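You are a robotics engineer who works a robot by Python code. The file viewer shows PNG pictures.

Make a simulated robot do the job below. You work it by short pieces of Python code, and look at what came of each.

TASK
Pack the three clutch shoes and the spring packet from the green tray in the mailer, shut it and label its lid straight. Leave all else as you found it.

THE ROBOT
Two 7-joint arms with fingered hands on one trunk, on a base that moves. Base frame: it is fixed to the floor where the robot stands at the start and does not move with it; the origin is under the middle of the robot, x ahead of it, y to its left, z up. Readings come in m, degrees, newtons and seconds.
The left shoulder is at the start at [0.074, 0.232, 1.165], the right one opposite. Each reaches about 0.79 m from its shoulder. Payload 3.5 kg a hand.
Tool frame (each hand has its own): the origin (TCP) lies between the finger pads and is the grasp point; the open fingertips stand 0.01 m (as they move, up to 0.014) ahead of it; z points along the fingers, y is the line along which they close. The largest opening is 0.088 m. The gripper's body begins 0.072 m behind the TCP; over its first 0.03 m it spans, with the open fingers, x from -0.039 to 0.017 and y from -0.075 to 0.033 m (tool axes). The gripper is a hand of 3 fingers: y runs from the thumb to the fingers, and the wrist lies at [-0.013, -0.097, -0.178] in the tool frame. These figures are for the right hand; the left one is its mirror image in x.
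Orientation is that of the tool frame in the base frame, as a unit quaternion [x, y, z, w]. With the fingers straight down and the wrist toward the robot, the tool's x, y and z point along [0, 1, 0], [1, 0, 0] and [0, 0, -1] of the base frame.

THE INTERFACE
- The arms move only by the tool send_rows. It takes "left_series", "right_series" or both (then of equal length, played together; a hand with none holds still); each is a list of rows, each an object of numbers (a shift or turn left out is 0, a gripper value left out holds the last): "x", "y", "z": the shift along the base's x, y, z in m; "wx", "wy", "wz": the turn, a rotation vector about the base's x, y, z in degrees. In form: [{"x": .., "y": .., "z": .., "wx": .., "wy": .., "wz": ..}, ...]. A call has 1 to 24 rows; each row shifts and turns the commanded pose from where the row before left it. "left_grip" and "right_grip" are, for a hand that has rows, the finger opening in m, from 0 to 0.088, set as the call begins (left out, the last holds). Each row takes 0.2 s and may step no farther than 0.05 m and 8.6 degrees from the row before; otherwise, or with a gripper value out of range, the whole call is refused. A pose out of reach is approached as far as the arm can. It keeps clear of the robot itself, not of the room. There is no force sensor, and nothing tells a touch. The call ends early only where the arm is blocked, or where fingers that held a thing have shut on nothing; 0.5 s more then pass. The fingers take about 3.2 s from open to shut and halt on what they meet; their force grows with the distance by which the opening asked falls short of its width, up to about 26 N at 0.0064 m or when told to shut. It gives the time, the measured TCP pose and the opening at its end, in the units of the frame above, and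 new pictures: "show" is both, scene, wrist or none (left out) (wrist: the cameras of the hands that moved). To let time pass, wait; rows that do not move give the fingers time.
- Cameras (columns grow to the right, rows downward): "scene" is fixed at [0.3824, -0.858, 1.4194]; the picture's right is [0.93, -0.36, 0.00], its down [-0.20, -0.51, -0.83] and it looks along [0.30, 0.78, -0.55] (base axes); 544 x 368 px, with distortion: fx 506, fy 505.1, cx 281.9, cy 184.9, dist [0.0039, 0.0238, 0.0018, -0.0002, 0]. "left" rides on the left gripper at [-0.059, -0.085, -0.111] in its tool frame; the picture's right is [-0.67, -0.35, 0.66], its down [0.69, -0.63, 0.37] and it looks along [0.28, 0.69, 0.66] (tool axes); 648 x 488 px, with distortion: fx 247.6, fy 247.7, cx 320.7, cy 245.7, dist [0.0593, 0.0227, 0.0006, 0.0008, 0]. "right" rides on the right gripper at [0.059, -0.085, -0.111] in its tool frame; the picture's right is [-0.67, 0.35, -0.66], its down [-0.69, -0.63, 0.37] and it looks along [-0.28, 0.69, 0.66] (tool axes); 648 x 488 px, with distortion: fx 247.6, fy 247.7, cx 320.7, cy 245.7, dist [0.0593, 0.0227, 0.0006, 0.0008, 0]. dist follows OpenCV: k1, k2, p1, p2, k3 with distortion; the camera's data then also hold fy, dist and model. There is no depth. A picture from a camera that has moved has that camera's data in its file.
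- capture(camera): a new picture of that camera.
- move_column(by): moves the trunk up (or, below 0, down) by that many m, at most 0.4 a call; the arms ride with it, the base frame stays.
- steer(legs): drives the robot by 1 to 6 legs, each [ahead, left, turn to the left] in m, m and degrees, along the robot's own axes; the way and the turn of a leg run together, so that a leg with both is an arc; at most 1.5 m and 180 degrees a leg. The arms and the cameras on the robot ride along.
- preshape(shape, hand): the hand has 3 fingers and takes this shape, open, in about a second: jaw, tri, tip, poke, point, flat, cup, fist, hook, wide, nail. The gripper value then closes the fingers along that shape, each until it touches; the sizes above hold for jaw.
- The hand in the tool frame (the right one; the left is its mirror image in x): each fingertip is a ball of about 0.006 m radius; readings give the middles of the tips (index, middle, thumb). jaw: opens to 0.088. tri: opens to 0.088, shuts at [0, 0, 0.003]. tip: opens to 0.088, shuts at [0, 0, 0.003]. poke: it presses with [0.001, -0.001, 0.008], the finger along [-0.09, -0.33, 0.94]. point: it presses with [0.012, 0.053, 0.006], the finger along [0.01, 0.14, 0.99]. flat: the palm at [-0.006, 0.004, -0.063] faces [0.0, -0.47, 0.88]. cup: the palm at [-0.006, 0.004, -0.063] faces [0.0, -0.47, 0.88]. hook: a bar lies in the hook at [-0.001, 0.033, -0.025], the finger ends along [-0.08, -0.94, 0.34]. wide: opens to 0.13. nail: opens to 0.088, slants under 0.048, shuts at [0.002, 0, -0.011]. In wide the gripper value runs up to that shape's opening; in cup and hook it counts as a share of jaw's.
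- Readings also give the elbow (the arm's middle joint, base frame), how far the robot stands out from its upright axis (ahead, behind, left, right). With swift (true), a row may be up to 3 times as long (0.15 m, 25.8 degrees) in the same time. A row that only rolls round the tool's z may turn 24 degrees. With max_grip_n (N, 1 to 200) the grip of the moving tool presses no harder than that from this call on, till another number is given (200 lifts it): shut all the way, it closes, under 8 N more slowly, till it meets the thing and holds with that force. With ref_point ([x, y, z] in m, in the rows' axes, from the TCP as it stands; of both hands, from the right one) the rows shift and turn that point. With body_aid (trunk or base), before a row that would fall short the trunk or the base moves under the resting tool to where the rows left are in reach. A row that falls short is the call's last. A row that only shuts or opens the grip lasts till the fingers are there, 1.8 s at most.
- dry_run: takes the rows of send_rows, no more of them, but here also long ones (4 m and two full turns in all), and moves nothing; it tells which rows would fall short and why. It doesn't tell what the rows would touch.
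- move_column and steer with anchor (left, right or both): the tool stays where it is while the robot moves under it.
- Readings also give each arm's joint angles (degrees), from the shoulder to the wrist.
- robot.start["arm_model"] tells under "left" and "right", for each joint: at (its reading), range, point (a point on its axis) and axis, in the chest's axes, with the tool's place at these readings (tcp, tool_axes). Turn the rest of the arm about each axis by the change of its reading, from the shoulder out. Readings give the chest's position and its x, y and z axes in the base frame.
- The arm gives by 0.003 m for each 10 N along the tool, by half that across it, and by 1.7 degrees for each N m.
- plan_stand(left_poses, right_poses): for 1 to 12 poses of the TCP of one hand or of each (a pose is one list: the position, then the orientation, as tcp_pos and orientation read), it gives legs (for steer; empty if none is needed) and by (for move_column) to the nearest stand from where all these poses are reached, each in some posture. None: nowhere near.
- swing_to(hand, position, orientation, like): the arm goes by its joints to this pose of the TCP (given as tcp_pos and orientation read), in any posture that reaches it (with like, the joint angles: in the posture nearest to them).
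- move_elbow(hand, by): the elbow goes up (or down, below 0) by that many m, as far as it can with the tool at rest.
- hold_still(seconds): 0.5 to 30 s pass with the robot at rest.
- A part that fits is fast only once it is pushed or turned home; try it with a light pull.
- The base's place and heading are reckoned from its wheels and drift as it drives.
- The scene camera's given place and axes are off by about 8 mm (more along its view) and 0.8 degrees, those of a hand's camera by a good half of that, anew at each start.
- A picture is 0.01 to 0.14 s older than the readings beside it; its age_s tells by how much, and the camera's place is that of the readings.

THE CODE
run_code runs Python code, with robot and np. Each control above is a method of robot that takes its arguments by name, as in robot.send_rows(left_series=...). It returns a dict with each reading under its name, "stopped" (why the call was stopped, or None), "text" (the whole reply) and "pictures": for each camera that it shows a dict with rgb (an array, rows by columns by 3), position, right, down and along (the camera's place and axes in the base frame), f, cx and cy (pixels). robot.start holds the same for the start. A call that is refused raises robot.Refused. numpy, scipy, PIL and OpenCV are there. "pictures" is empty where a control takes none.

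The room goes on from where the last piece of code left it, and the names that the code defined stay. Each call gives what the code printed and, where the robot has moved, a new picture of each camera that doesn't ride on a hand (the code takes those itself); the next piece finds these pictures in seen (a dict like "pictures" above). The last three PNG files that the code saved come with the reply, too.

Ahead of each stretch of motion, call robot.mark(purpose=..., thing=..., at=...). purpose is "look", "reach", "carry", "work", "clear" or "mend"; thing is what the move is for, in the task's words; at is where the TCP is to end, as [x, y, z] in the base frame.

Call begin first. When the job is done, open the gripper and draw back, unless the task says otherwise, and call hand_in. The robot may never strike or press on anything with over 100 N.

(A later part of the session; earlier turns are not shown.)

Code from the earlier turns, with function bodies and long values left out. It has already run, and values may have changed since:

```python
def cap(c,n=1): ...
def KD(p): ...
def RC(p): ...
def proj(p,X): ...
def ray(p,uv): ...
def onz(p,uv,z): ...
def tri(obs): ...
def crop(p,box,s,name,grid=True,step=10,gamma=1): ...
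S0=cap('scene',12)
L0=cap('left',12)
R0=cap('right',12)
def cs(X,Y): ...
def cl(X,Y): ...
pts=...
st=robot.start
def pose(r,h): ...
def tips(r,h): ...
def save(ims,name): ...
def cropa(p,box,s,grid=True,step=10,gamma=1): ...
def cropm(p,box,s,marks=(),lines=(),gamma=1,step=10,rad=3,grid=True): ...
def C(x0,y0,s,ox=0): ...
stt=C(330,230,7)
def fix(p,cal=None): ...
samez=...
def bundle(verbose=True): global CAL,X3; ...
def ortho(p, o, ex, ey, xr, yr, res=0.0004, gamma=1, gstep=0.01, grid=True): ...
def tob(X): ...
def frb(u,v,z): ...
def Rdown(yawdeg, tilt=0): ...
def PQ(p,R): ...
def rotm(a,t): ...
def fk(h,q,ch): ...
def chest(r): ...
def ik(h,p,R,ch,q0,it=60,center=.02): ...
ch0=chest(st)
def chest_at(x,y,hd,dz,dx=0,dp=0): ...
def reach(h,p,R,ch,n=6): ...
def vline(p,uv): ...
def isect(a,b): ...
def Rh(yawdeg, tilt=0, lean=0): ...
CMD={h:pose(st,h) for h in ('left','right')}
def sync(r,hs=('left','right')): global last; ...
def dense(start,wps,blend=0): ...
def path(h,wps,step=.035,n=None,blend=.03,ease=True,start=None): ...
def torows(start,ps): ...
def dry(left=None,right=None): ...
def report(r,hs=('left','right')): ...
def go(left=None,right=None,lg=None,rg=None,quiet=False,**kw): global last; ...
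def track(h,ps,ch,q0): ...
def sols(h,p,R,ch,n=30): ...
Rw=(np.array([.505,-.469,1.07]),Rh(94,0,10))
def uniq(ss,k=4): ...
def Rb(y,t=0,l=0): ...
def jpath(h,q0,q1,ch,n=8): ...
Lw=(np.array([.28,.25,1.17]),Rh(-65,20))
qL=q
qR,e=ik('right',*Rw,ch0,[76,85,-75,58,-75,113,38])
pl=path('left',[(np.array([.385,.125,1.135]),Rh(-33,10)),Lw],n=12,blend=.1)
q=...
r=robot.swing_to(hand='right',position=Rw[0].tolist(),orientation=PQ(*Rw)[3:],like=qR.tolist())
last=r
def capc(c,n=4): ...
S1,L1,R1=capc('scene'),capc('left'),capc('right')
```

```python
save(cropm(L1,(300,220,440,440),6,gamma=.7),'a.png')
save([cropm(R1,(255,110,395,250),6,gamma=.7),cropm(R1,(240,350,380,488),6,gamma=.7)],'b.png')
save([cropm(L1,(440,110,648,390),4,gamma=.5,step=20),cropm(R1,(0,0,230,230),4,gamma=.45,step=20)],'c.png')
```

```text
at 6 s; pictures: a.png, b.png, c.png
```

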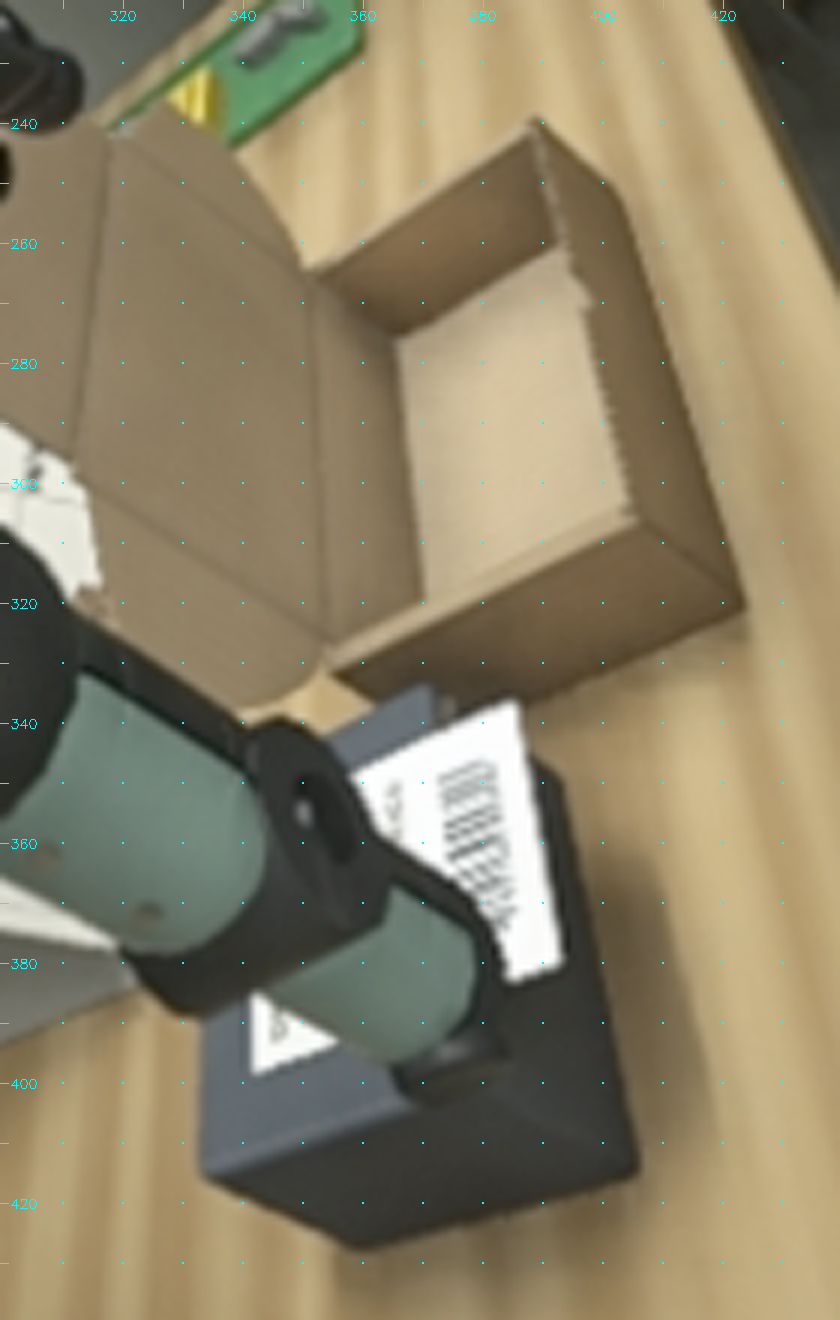

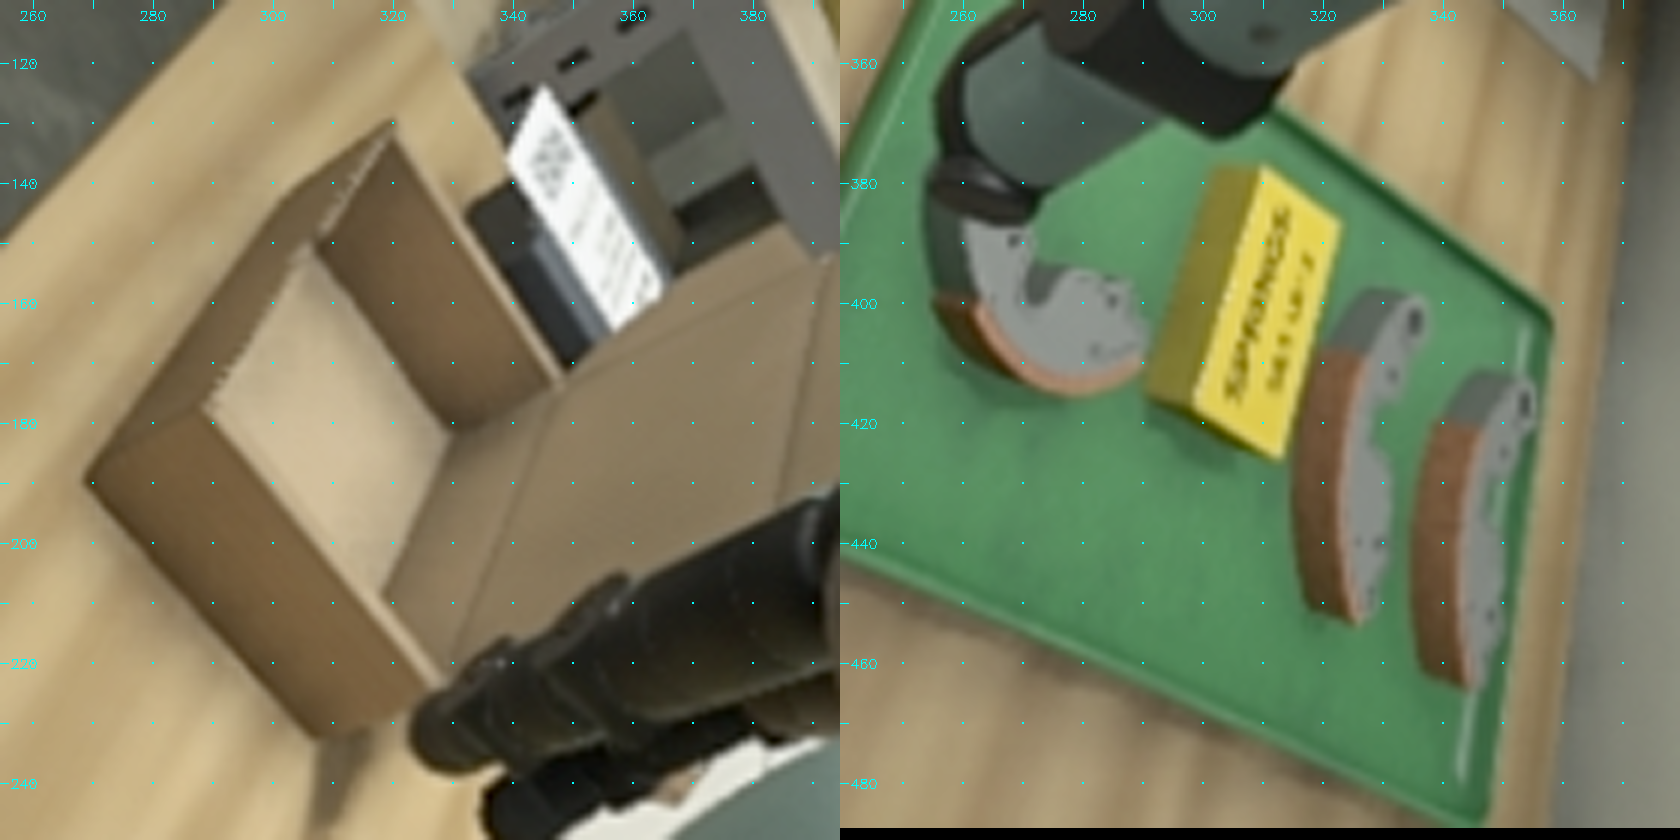

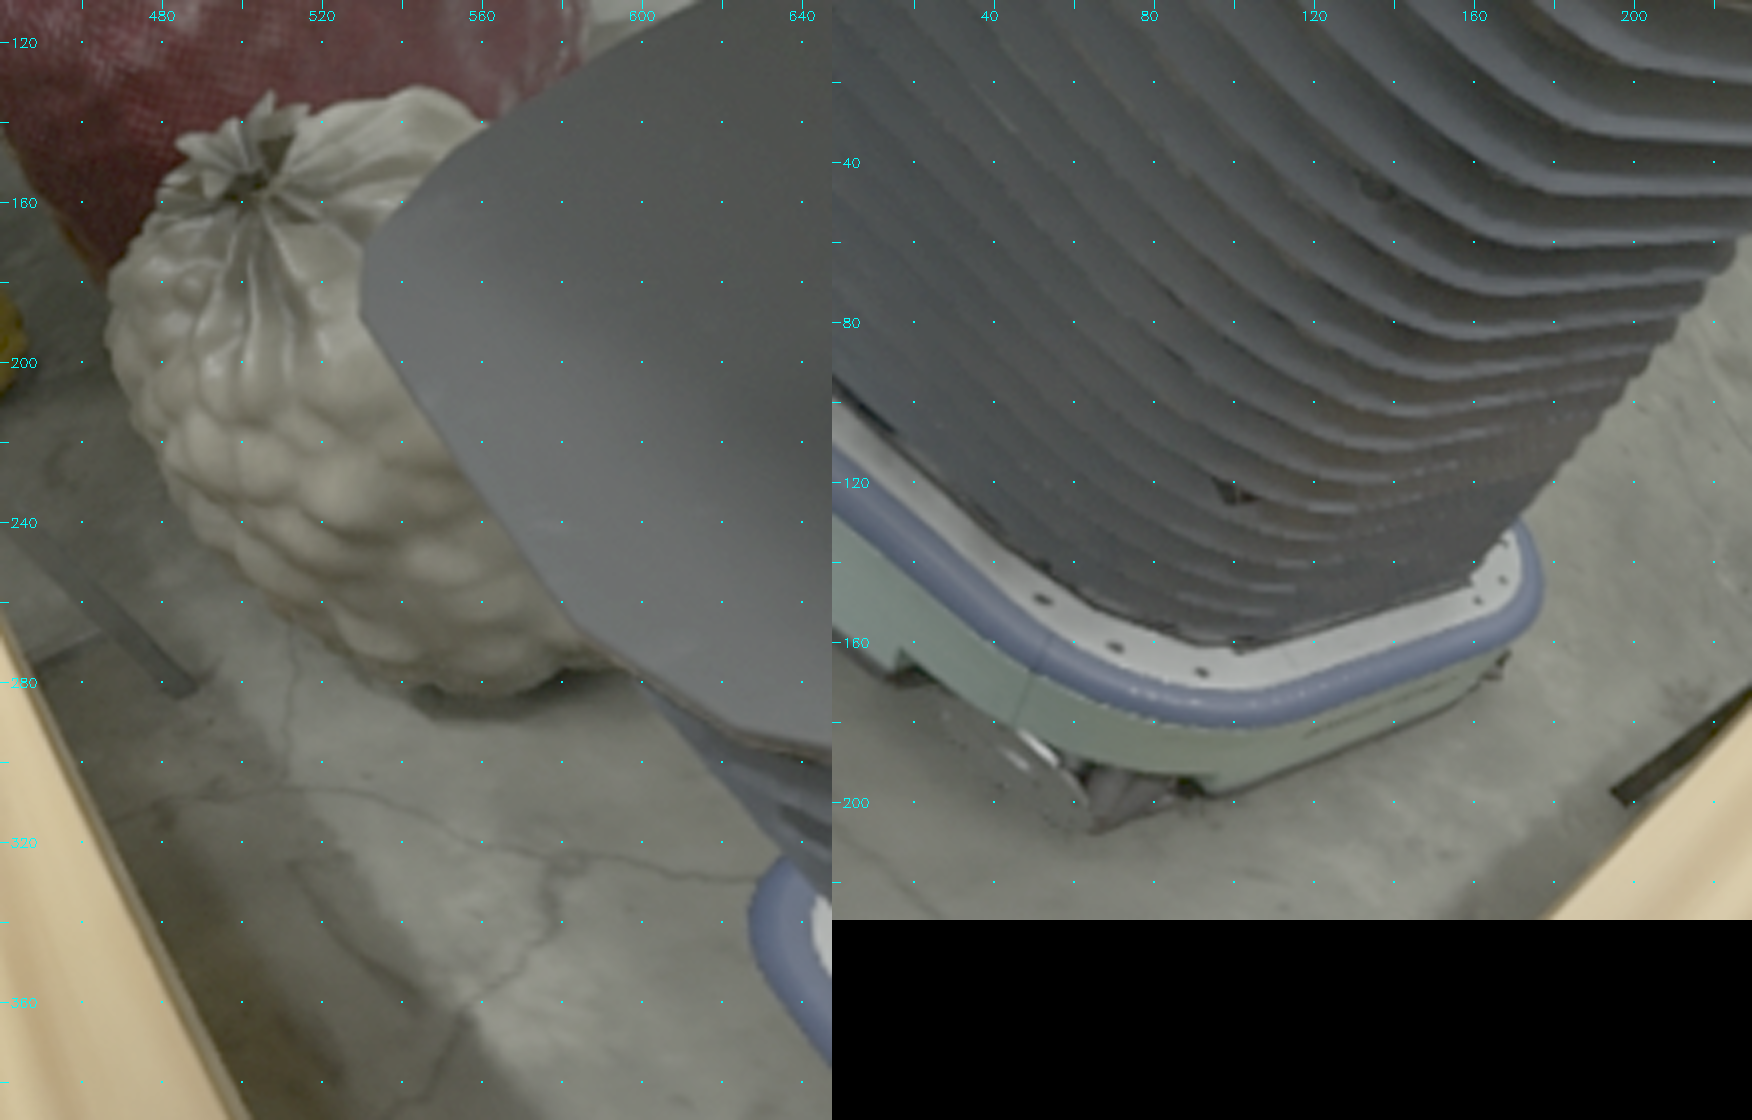

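```python
l1=C(300,220,6);ra=C(255,110,6);rb=C(240,350,6,840)
add={'FR_top':[(L1,l1(535,120)),(R1,ra(200,408))],'FL_top':[(L1,l1(638,518)),(R1,ra(391,124))],'BR_top':[(L1,l1(308,270))],'BL_top':[(L1,l1(329,668)),(R1,ra(564,380))],
'FR_bot':[(L1,l1(617,190)),(R1,ra(81,482))],'FL_bot':[(L1,l1(747,606)),(R1,ra(281,200))],'BR_bot':[(R1,ra(314,741))],'BL_floor':[(R1,ra(450,432))],
'lidTL':[(L1,l1(85,487))],'label_FL':[(L1,l1(564,966)),(R1,ra(545,84))],'label_FR':[(L1,l1(518,699)),(R1,ra(504,160))],
'pk_FL':[(R1,rb(1263,165))],'pk_BL':[(R1,rb(1341,222))],'pk_BR':[(R1,rb(1283,462))],'pk_FR':[(R1,rb(1192,408))],'pk_FLb':[(R1,rb(1215,168))],
'sh2_hole':[(R1,rb(1414,322))],'sh3_hole':[(R1,rb(1524,405))]}
for k,v in add.items(): pts[k]=pts[k]+v
pts['sh1_s']=[(S0,stt(552,579)),(R1,rb(1111,300))]
pts['sh2_s']=[(S0,stt(1030,389)),(R1,rb(1379,544))]
pts['sh3_s']=[(S0,stt(1214,290)),(R1,rb(1490,615))]
samez[3]+=['sh1_s','sh2_s','sh3_s']
bundle()
Sf,Lf,Rf,L1f,R1f=[fix(p) for p in (S0,L0,R0,L1,R1)]
for k in list(pts)[:14]: print(k,(tob(X3[k])*1000).round(1))
print('label BL',tob(onz(L1f,l1(252,1075),X3['label_FL'][2])).round(4))
print('disp',[tob(onz(L1f,l1(*a),z)).round(3) for a,z in [((201,1173),X3['label_FL'][2]),((430,683),X3['label_FL'][2]),((640,1170),.805),((563,775),.805),((360,1252),.805)]])
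print('sack floor',[onz(L1f,uv,z).round(2) for uv,z in [((560,285),0),((560,284),.1),((520,268),.1),((480,225),.15),((590,277),.1),((488,282),0)]])
print('base',[onz(R1f,uv,z).round(2) for uv,z in [((65,208),0),((95,198),.04),((165,168),.04),((100,180),.25),((70,178),.25),((20,142),.25),((176,148),.25),((196,198),0)]])
for uv in [(530,180),(585,268),(625,292)]:
    d=ray(L1f,uv);print(uv,[(L1f['position']+d*(y-L1f['position'][1])/d[1]).round(3).tolist() for y in (-.1,0,.1,.15)])
```

```text
scene [-8.1 -2.2 -1.2] [-0.96  0.04  0.42] sd [2.  2.2 1.8] [0.15 0.13 0.09]
left [0.9 1.6 8. ] [-0.41  0.18  0.16] sd [0.8 0.7 1.1] [0.14 0.14 0.1 ]
right [ 3.5  4.9 -2.4] [-0.13  0.02  0.2 ] sd [0.8 0.8 0.9] [0.1  0.12 0.08]
FR_top [ 0.4726 -0.1596  0.8654] [0.9 1.  1.4] [(0.0, -0.0), (0.1, 0.0), (-0.0, -0.2), (0.9, -0.1)]
FL_top [0.432  0.0504 0.8655] [1.1 1.4 1.5] [(0.6, 0.3), (-0.2, 0.5), (-0.4, -0.6), (0.1, -0.2)]
BR_top [ 0.603  -0.1359  0.8659] [1.6 1.5 1.6] [(0.1, 1.1), (-0.4, 0.2), (0.4, -0.3)]
BL_top [0.5614 0.0767 0.8658] [1.5 1.7 1.6] [(0.2, 0.1), (-0.3, -0.1), (0.5, 0.1), (-0.4, -0.1)]
BL_floor [0.5593 0.0685 0.8071] [1.  1.3 1.9] [(-0.1, 0.0), (0.1, 0.1), (0.3, 0.3)]
FR_bot [ 0.4721 -0.1626  0.8047] [0.8 0.8 1.3] [(-0.4, -0.3), (-0.4, 0.2), (0.2, 0.4), (0.5, -0.0), (-0.2, -0.3)]
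FL_bot [0.4312 0.0525 0.8041] [1.2 1.5 1.7] [(-0.1, -1.3), (0.4, -0.6), (0.4, -0.0), (0.7, -1.0)]
lidTL [0.5635 0.067  0.9901] [1.6 1.6 1.6] [(0.2, -0.0), (-0.1, 0.1), (0.0, -0.3)]
lidTR [ 0.6007 -0.1242  0.9903] [1.7 1.2 1.6] [(0.1, 0.1), (0.0, 0.1)]
flapR_tip [ 0.6114 -0.1769  0.9701] [1.7 1.2 1.9] [(0.2, -0.2), (0.1, 0.1)]
label_FL [0.4551 0.1857 0.8754] [0.7 1.  1.2] [(0.4, 0.3), (-0.6, 0.3), (0.1, -0.3), (-0.5, 0.3)]
label_FR [0.4707 0.1099 0.8751] [0.6 0.8 1.1] [(-0.3, -0.2), (0.1, -0.0), (-0.1, 0.1), (0.1, 0.2)]
card_BR [ 0.7653 -0.2667  0.8054] [2.3 1.4 2.3] [(-0.1, 0.2), (0.0, 0.2), (0.5, -0.2)]
BR_bot [ 0.6031 -0.1378  0.8045] [1.9 1.7 1.7] [(-0.1, -0.1), (-0.2, 0.2), (0.0, 0.4)]
c_frameBR [ 0.7661 -0.2574  0.8131] [1.4 0.8 1.5] [(-0.1, -0.2), (-0.1, -0.0), (-0.0, 0.2)]
c_frameR [ 0.8089 -0.2479  0.8877] [1.5 0.9 1.3] [(-0.1, -0.0), (-0.1, -0.2), (-0.2, 0.1)]
c_frameTR [ 0.8947 -0.2319  1.0386] [1.9 1.3 1.5] [(-0.1, 0.6), (-0.4, -0.2)]
c_topBR [ 0.7606 -0.2122  0.8158] [1.4 0.8 1.4] [(0.1, 0.1), (0.0, -0.2), (-0.2, -0.0)]
c_topTR [ 0.7929 -0.2061  0.8748] [1.5 0.9 1.3] [(0.1, 0.0), (0.0, -0.0), (-0.1, -0.0)]
c_8corner [ 0.814  -0.2135  0.9078] [1.6 0.9 1.3] [(0.2, 0.4), (0.1, 0.0), (-0.0, -0.4)]
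c_x48 [ 0.8347 -0.1415  0.9653] [1.9 1.7 2.1] [(0.2, -1.1), (0.8, 0.3)]
c_x37 [ 0.8132 -0.0426  0.9638] [1.7 1.3 1.6] [(0.0, -0.1), (0.1, 0.0)]
pk_BL [ 0.8119 -0.3704  0.8271] [1.6 0.8 1.4] [(0.1, 0.1), (0.0, 0.2), (0.0, 0.0), (-0.0, 0.0)]
pk_FL [ 0.7722 -0.3774  0.8264] [1.4 0.8 1.4] [(-0.1, -0.5), (-0.1, 0.0), (0.3, 0.5), (-0.2, 0.0)]
pk_BR [ 0.8226 -0.4297  0.8265] [1.7 0.8 1.4] [(-0.0, 0.0), (-0.2, -0.3), (-0.3, -0.5), (-0.5, 0.0)]
pk_FR [ 0.7825 -0.4367  0.8264] [1.7 0.9 1.5] [(-0.0, 0.0), (0.1, -0.4), (-0.2, 0.0)]
pk_FLb [ 0.774  -0.3783  0.8054] [1.5 0.7 1.4] [(0.4, -0.2), (0.1, -0.1), (-0.2, -0.0), (-0.2, -0.2)]
sh3_hole [ 0.9297 -0.3601  0.8243] [2.1 1.  1.6] [(0.1, 0.3), (0.1, 0.2), (0.9, -0.1), (0.1, -0.2)]
sh2_hole [ 0.8625 -0.3713  0.8246] [1.8 0.9 1.5] [(0.2, 0.0), (0.2, 0.3), (0.3, 0.2), (0.2, -0.2)]
sh1_hole [ 0.6892 -0.4335  0.8246] [1.5 0.9 1.5] [(0.1, 0.0), (-0.1, 0.0)]
sh1_s [ 0.7429 -0.432   0.8241] [1.7 1.  1.8] [(-0.2, -0.1), (0.0, 0.2)]
sh2_s [ 0.8768 -0.4241  0.8243] [2.2 1.1 1.7] [(-0.0, -0.0), (0.0, 0.0)]
sh3_s [ 0.9385 -0.4136  0.8242] [2.5 1.2 1.7] [(-0.1, 0.1), (0.2, 0.1)]
scene [-1.2 -0.2]
scene [-0.4  1. ]
scene [-0.5 -0.5]
scene [0.6 0.2]
left [-0.  -0.3]
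left [0.6 0.3]
right [0.3 0.6]
right [ 0.2 -0.4]
left [-1.5 -1.2]
right [ 2.4 -1.4]
FR_top [-130.2 -105.5   60.4]
FL_top [-129.2  108.4   60.5]
BR_top [   2.3 -107.6   60.9]
BL_top [  2.8 109.1  60.8]
BL_floor [ -0.9 101.4   2.1]
FR_bot [-131.4 -108.3   -0.3]
FL_bot [-129.7  110.6   -0.9]
lidTL [  3.   99.2 185.1]
lidTR [  2.3 -95.6 185.3]
flapR_tip [   2.5 -149.5  165.1]
label_FL [-80.3 236.6  70.4]
label_FR [-79.8 159.2  70.1]
card_BR [ 136.1 -267.4    0.4]
BR_bot [   2.  -109.4   -0.5]
label BL [0.0365 0.2367 0.0704]
disp [array([0.058, 0.257, 0.07 ]), array([-0.047,  0.14 ,  0.07 ]), array([-0.047,  0.257,  0.   ]), array([-0.047,  0.142, -0.   ]), array([0.058, 0.259, 0.   ])]
sack floor [array([ 0.29, -0.48,  0.  ]), array([ 0.28, -0.42,  0.1 ]), array([ 0.37, -0.54,  0.1 ]), array([ 0.44, -0.83,  0.15]), array([ 0.2 , -0.42,  0.1 ]), array([ 0.52, -0.58,  0.  ])]
base [array([ 0.2 , -0.17,  0.  ]), array([ 0.22, -0.1 ,  0.04]), array([0.21, 0.19, 0.04]), array([ 0.22, -0.14,  0.25]), array([ 0.19, -0.19,  0.25]), array([ 0.09, -0.2 ,  0.25]), array([0.2 , 0.15, 0.25]), array([0.37, 0.24, 0.  ])]
(530, 180) [[0.183, -0.1, 0.888], [0.183, 0.0, 0.971], [0.183, 0.1, 1.054], [0.183, 0.15, 1.095]]
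(585, 268) [[0.193, -0.1, 0.625], [0.19, 0.0, 0.769], [0.188, 0.1, 0.914], [0.187, 0.15, 0.986]]
(625, 292) [[0.169, -0.1, 0.519], [0.172, 0.0, 0.688], [0.176, 0.1, 0.857], [0.177, 0.15, 0.941]]
at 6 s; pictures: none, as the robot has not moved
```

```python
O=(X3['BL_top']+X3['BR_top'])/2;O[2]=.8043;print(O)
for s in [(.15,-.12,11.2,0),(.155,-.12,11.2,0),(.15,-.12,11.2,-.06)]:
    chP=chest_at(*s);print(s,tob([s[0],s[1],0]).round(3))
    q=last['right_joint angles']
    for n,p,R in [('s1',[.736,-.444,.816],Rh(105,0,10)),('p1',frb(-.05,.04,.014),Rb(85,0,10)),('s2',[.863,-.419,.816],Rh(29,8,10)),('p2',frb(-.05,0,.014),Rb(85,8,10)),('s3',[.926,-.407,.816],Rh(24,10,10)),('p3',frb(-.05,-.045,.014),Rb(85,10,10)),('pk',[.796,-.403,.818],Rh(10,0,0))]:
        print(n,uniq(sols('right',p,R,chP,8),2))
```

```text
[ 0.58221843 -0.02959425  0.8043    ]
(0.15, -0.12, 11.2, 0) [-0.442 -0.005 -0.804]
s1 [(56, [57.0, 71.0, -67.0, 58.0, -68.0, 82.0, 41.0], [0.48, -0.55, 1.1]), (39, [38.0, 51.0, -6.0, 57.0, 125.0, -114.0, -68.0], [0.46, -0.52, 1.0])]
p1 [(34, [49.0, 27.0, -56.0, 110.0, 69.0, -77.0, 11.0], [0.49, -0.38, 0.95]), (9, [49.0, 27.0, -55.0, 110.0, -155.0, 78.0, 146.0], [0.48, -0.38, 0.94])]
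s2 [(62, [60.0, 66.0, -69.0, 64.0, 93.0, -25.0, -4.0], [0.49, -0.53, 1.09]), (61, [42.0, 54.0, -26.0, 63.0, 77.0, -47.0, -7.0], [0.47, -0.52, 1.01])]
p2 [(29, [41.0, 36.0, -51.0, 115.0, 72.0, -66.0, -3.0], [0.46, -0.44, 0.94]), (28, [86.0, 46.0, -103.0, 116.0, 40.0, -24.0, 40.0], [0.56, -0.41, 1.13])]
s3 [(34, [67.0, 17.0, 72.0, 36.0, 10.0, -60.0, -51.0], [0.54, -0.35, 1.02]), (34, [61.0, 48.0, -48.0, 36.0, 92.0, -35.0, -19.0], [0.53, -0.45, 1.05])]
p3 [(27, [26.0, 31.0, -33.0, 117.0, 80.0, -79.0, -16.0], [0.4, -0.45, 0.9]), (24, [30.0, 37.0, -38.0, 118.0, -140.0, 71.0, 127.0], [0.42, -0.47, 0.92])]
pk [(61, [31.0, 46.0, -7.0, 83.0, 62.0, -77.0, 33.0], [0.43, -0.51, 0.96]), (59, [53.0, 73.0, -62.0, 85.0, 71.0, -44.0, 51.0], [0.47, -0.56, 1.1])]
(0.155, -0.12, 11.2, 0) [-0.437 -0.006 -0.804]
s1 [(58, [56.0, 73.0, -66.0, 60.0, -68.0, 81.0, 42.0], [0.48, -0.56, 1.1]), (26, [84.0, 20.0, 121.0, 60.0, 66.0, 133.0, -34.0], [0.57, -0.33, 1.08])]
p1 [(33, [51.0, 28.0, -59.0, 111.0, 68.0, -76.0, 13.0], [0.5, -0.38, 0.95]), (7, [48.0, 26.0, -55.0, 111.0, -157.0, 79.0, 146.0], [0.49, -0.38, 0.94])]
s2 [(64, [61.0, 68.0, -72.0, 66.0, 92.0, -24.0, -1.0], [0.5, -0.53, 1.09]), (60, [38.0, 37.0, 5.0, 65.0, 63.0, -66.0, -15.0], [0.46, -0.47, 0.95])]
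p2 [(28, [42.0, 37.0, -53.0, 116.0, 71.0, -65.0, -1.0], [0.47, -0.44, 0.94]), (27, [74.0, 48.0, -89.0, 117.0, 54.0, -33.0, 23.0], [0.55, -0.43, 1.08])]
s3 [(38, [60.0, 50.0, -49.0, 40.0, 91.0, -34.0, -15.0], [0.53, -0.46, 1.05]), (38, [55.0, 27.0, 24.0, 40.0, 44.0, -58.0, -30.0], [0.52, -0.4, 0.99])]
p3 [(26, [26.0, 31.0, -33.0, 118.0, 79.0, -79.0, -15.0], [0.4, -0.45, 0.9]), (24, [31.0, 38.0, -40.0, 119.0, -140.0, 69.0, 129.0], [0.43, -0.47, 0.92])]
pk [(58, [56.0, 75.0, -68.0, 86.0, 70.0, -42.0, 53.0], [0.47, -0.56, 1.11]), (37, [78.0, 76.0, -100.0, 86.0, -127.0, 28.0, -131.0], [0.49, -0.54, 1.16])]
(0.15, -0.12, 11.2, -0.06) [-0.442 -0.005 -0.804]
s1 [(62, [56.0, 76.0, -58.0, 64.0, -75.0, 88.0, 46.0], [0.46, -0.57, 1.06]), (31, [40.0, 58.0, -8.0, 63.0, 133.0, -117.0, -60.0], [0.46, -0.54, 0.97])]
p1 [(28, [109.0, 37.0, -111.0, 116.0, 55.0, -27.0, 50.0], [0.56, -0.33, 1.17]), (28, [61.0, 33.0, -60.0, 116.0, 76.0, -77.0, 21.0], [0.53, -0.38, 0.95])]
s2 [(68, [47.0, 63.0, -33.0, 70.0, 82.0, -50.0, 1.0], [0.47, -0.54, 0.99]), (34, [57.0, 11.0, 57.0, 71.0, 33.0, -94.0, -34.0], [0.51, -0.33, 0.91])]
p2 [(22, [97.0, 50.0, -105.0, 122.0, 47.0, -23.0, 41.0], [0.56, -0.41, 1.13]), (20, [46.0, 36.0, -46.0, 121.0, -144.0, 76.0, 143.0], [0.48, -0.43, 0.9])]
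s3 [(45, [63.0, 55.0, -47.0, 47.0, 88.0, -42.0, -6.0], [0.52, -0.48, 1.01]), (33, [83.0, 14.0, 101.0, 48.0, 131.0, 67.0, 82.0], [0.56, -0.3, 1.01])]
p3 [(21, [34.0, 37.0, -33.0, 123.0, 85.0, -82.0, -4.0], [0.44, -0.46, 0.87]), (20, [39.0, 42.0, -39.0, 124.0, -137.0, 74.0, 136.0], [0.46, -0.47, 0.89])]
pk [(56, [34.0, 34.0, 12.0, 88.0, 60.0, -100.0, 30.0], [0.44, -0.46, 0.88]), (31, [87.0, 81.0, -102.0, 90.0, -118.0, 33.0, -141.0], [0.48, -0.55, 1.13])]
at 6 s; pictures: none, as the robot has not moved
```

```python
robot.mark(purpose='reach',thing='clutch shoe',at=[.736,-.444,.816])
r=robot.steer(legs=[[.1426,-.1346,11.2]]);sync(r);print(r['text'])
S2,L2,R2=capc('scene'),capc('left'),capc('right');r2=r
save(cropm(L2,(0,0,648,488),2,proj(fix(L2),list(X3.values())),grid=False),'a.png')
save(cropm(R2,(0,0,648,488),2,proj(fix(R2),list(X3.values())),grid=False),'b.png')
save(cropm(S2,(0,0,544,368),2,proj(fix(S2),tips(r,'right')),grid=False),'c.png')
```

```text
clock: 8.5
left_tcp_pos: [0.3814, 0.1803, 1.1725]
left_orientation: [0.935, 0.31, 0.051, 0.167]
left_opening: 0.0878
left_shape: jaw
left_fingertips: [[-0.0049, 0.0496, 0.0022], [0.0094, 0.0502, 0.0034], [-0.0005, -0.0498, 0.0005]]
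left_joint angles: [16.4, 73.5, 46.8, 134.6, 158.3, -98.7, 26.0]
left_elbow: [0.1614, 0.4212, 1.0807]
right_tcp_pos: [0.7471, -0.4811, 1.07]
right_orientation: [-0.135, 0.987, 0.011, 0.085]
right_opening: 0.0876
right_shape: jaw
right_fingertips: [[0.0052, 0.049, 0.0022], [-0.0087, 0.05, 0.0028], [0.0002, -0.0498, 0.001]]
right_joint angles: [84.4, 86.9, -71.0, 58.5, -80.7, 115.7, 39.1]
right_elbow: [0.4665, -0.5662, 1.2169]
trunk travel left (down, up): [-0.225, 0.23]
robot x, y, heading: [0.1585, -0.1166, 11.6]
stands out: [0.55, 0.246, 0.604, 0.623]
chest position: [0.1744, -0.1181, 1.1462]
chest axes: [[0.97, 0.1967, -0.1429], [-0.1987, 0.9801, 0.0005], [0.1402, 0.0279, 0.9897]]
at 9 s; pictures: scene, a.png, b.png, c.png
```

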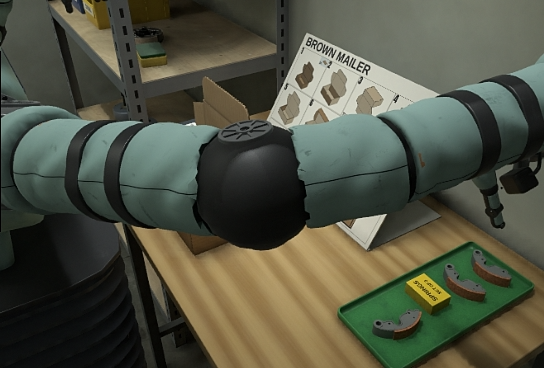

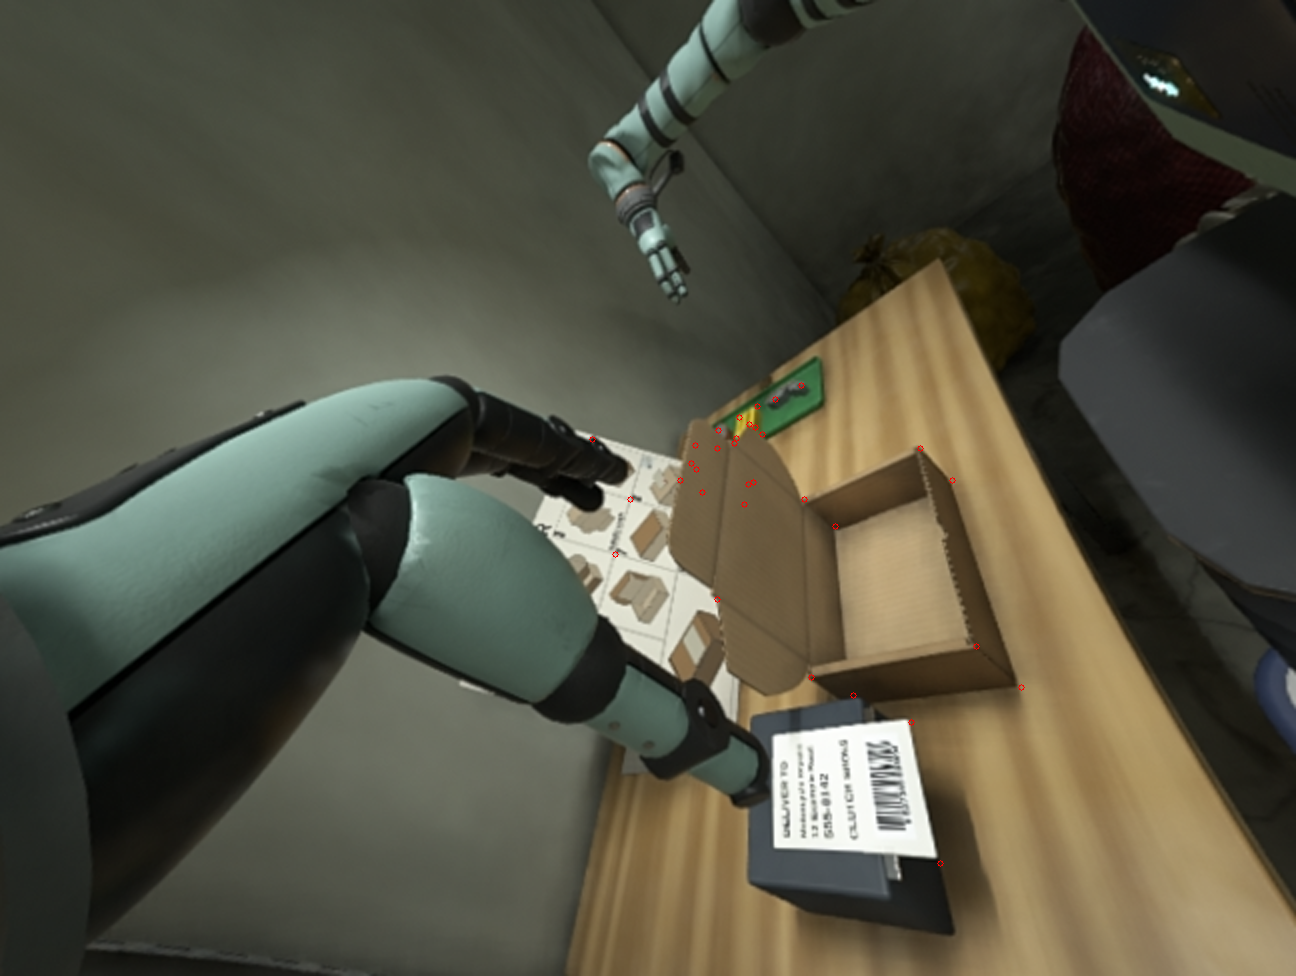

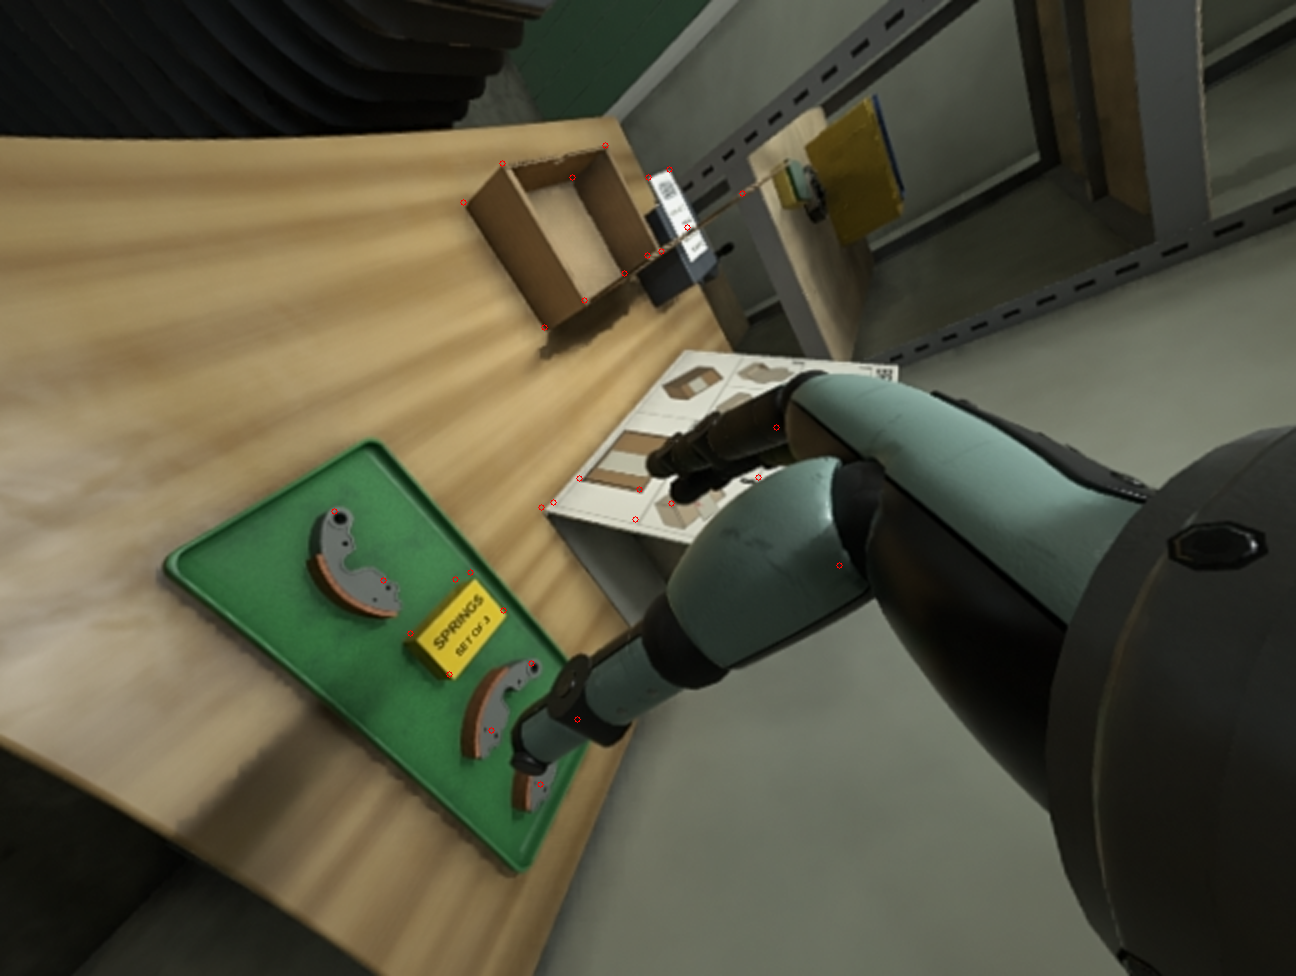

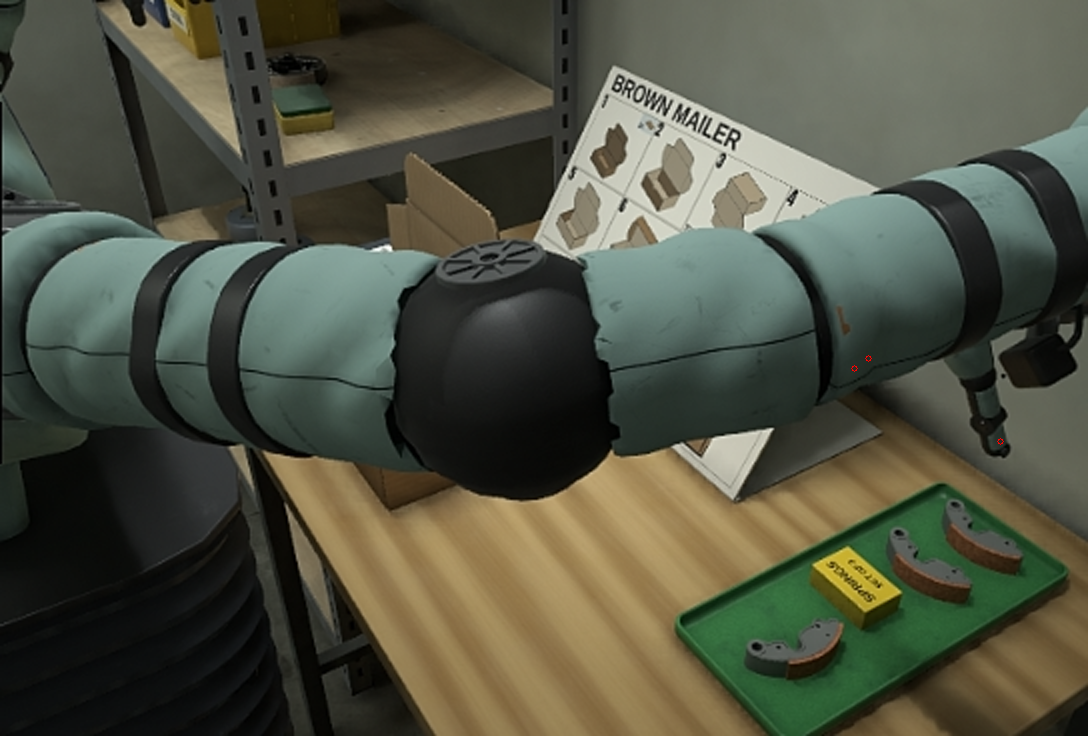

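```python
save(cropm(L2,(325,195,525,475),5,gamma=.7),'a.png')
save([cropm(R2,(220,60,380,270),5,gamma=.7),cropm(R2,(145,240,305,415),6,gamma=.7)],'b.png')
save([cropm(S2,(475,190,525,240),12,gamma=.5),cropm(S2,(45,0,95,40),12,gamma=.5),cropm(S1,(260,240,310,290),12,gamma=.5)],'c.png')
```

```text
at 9 s; pictures: a.png, b.png, c.png
```

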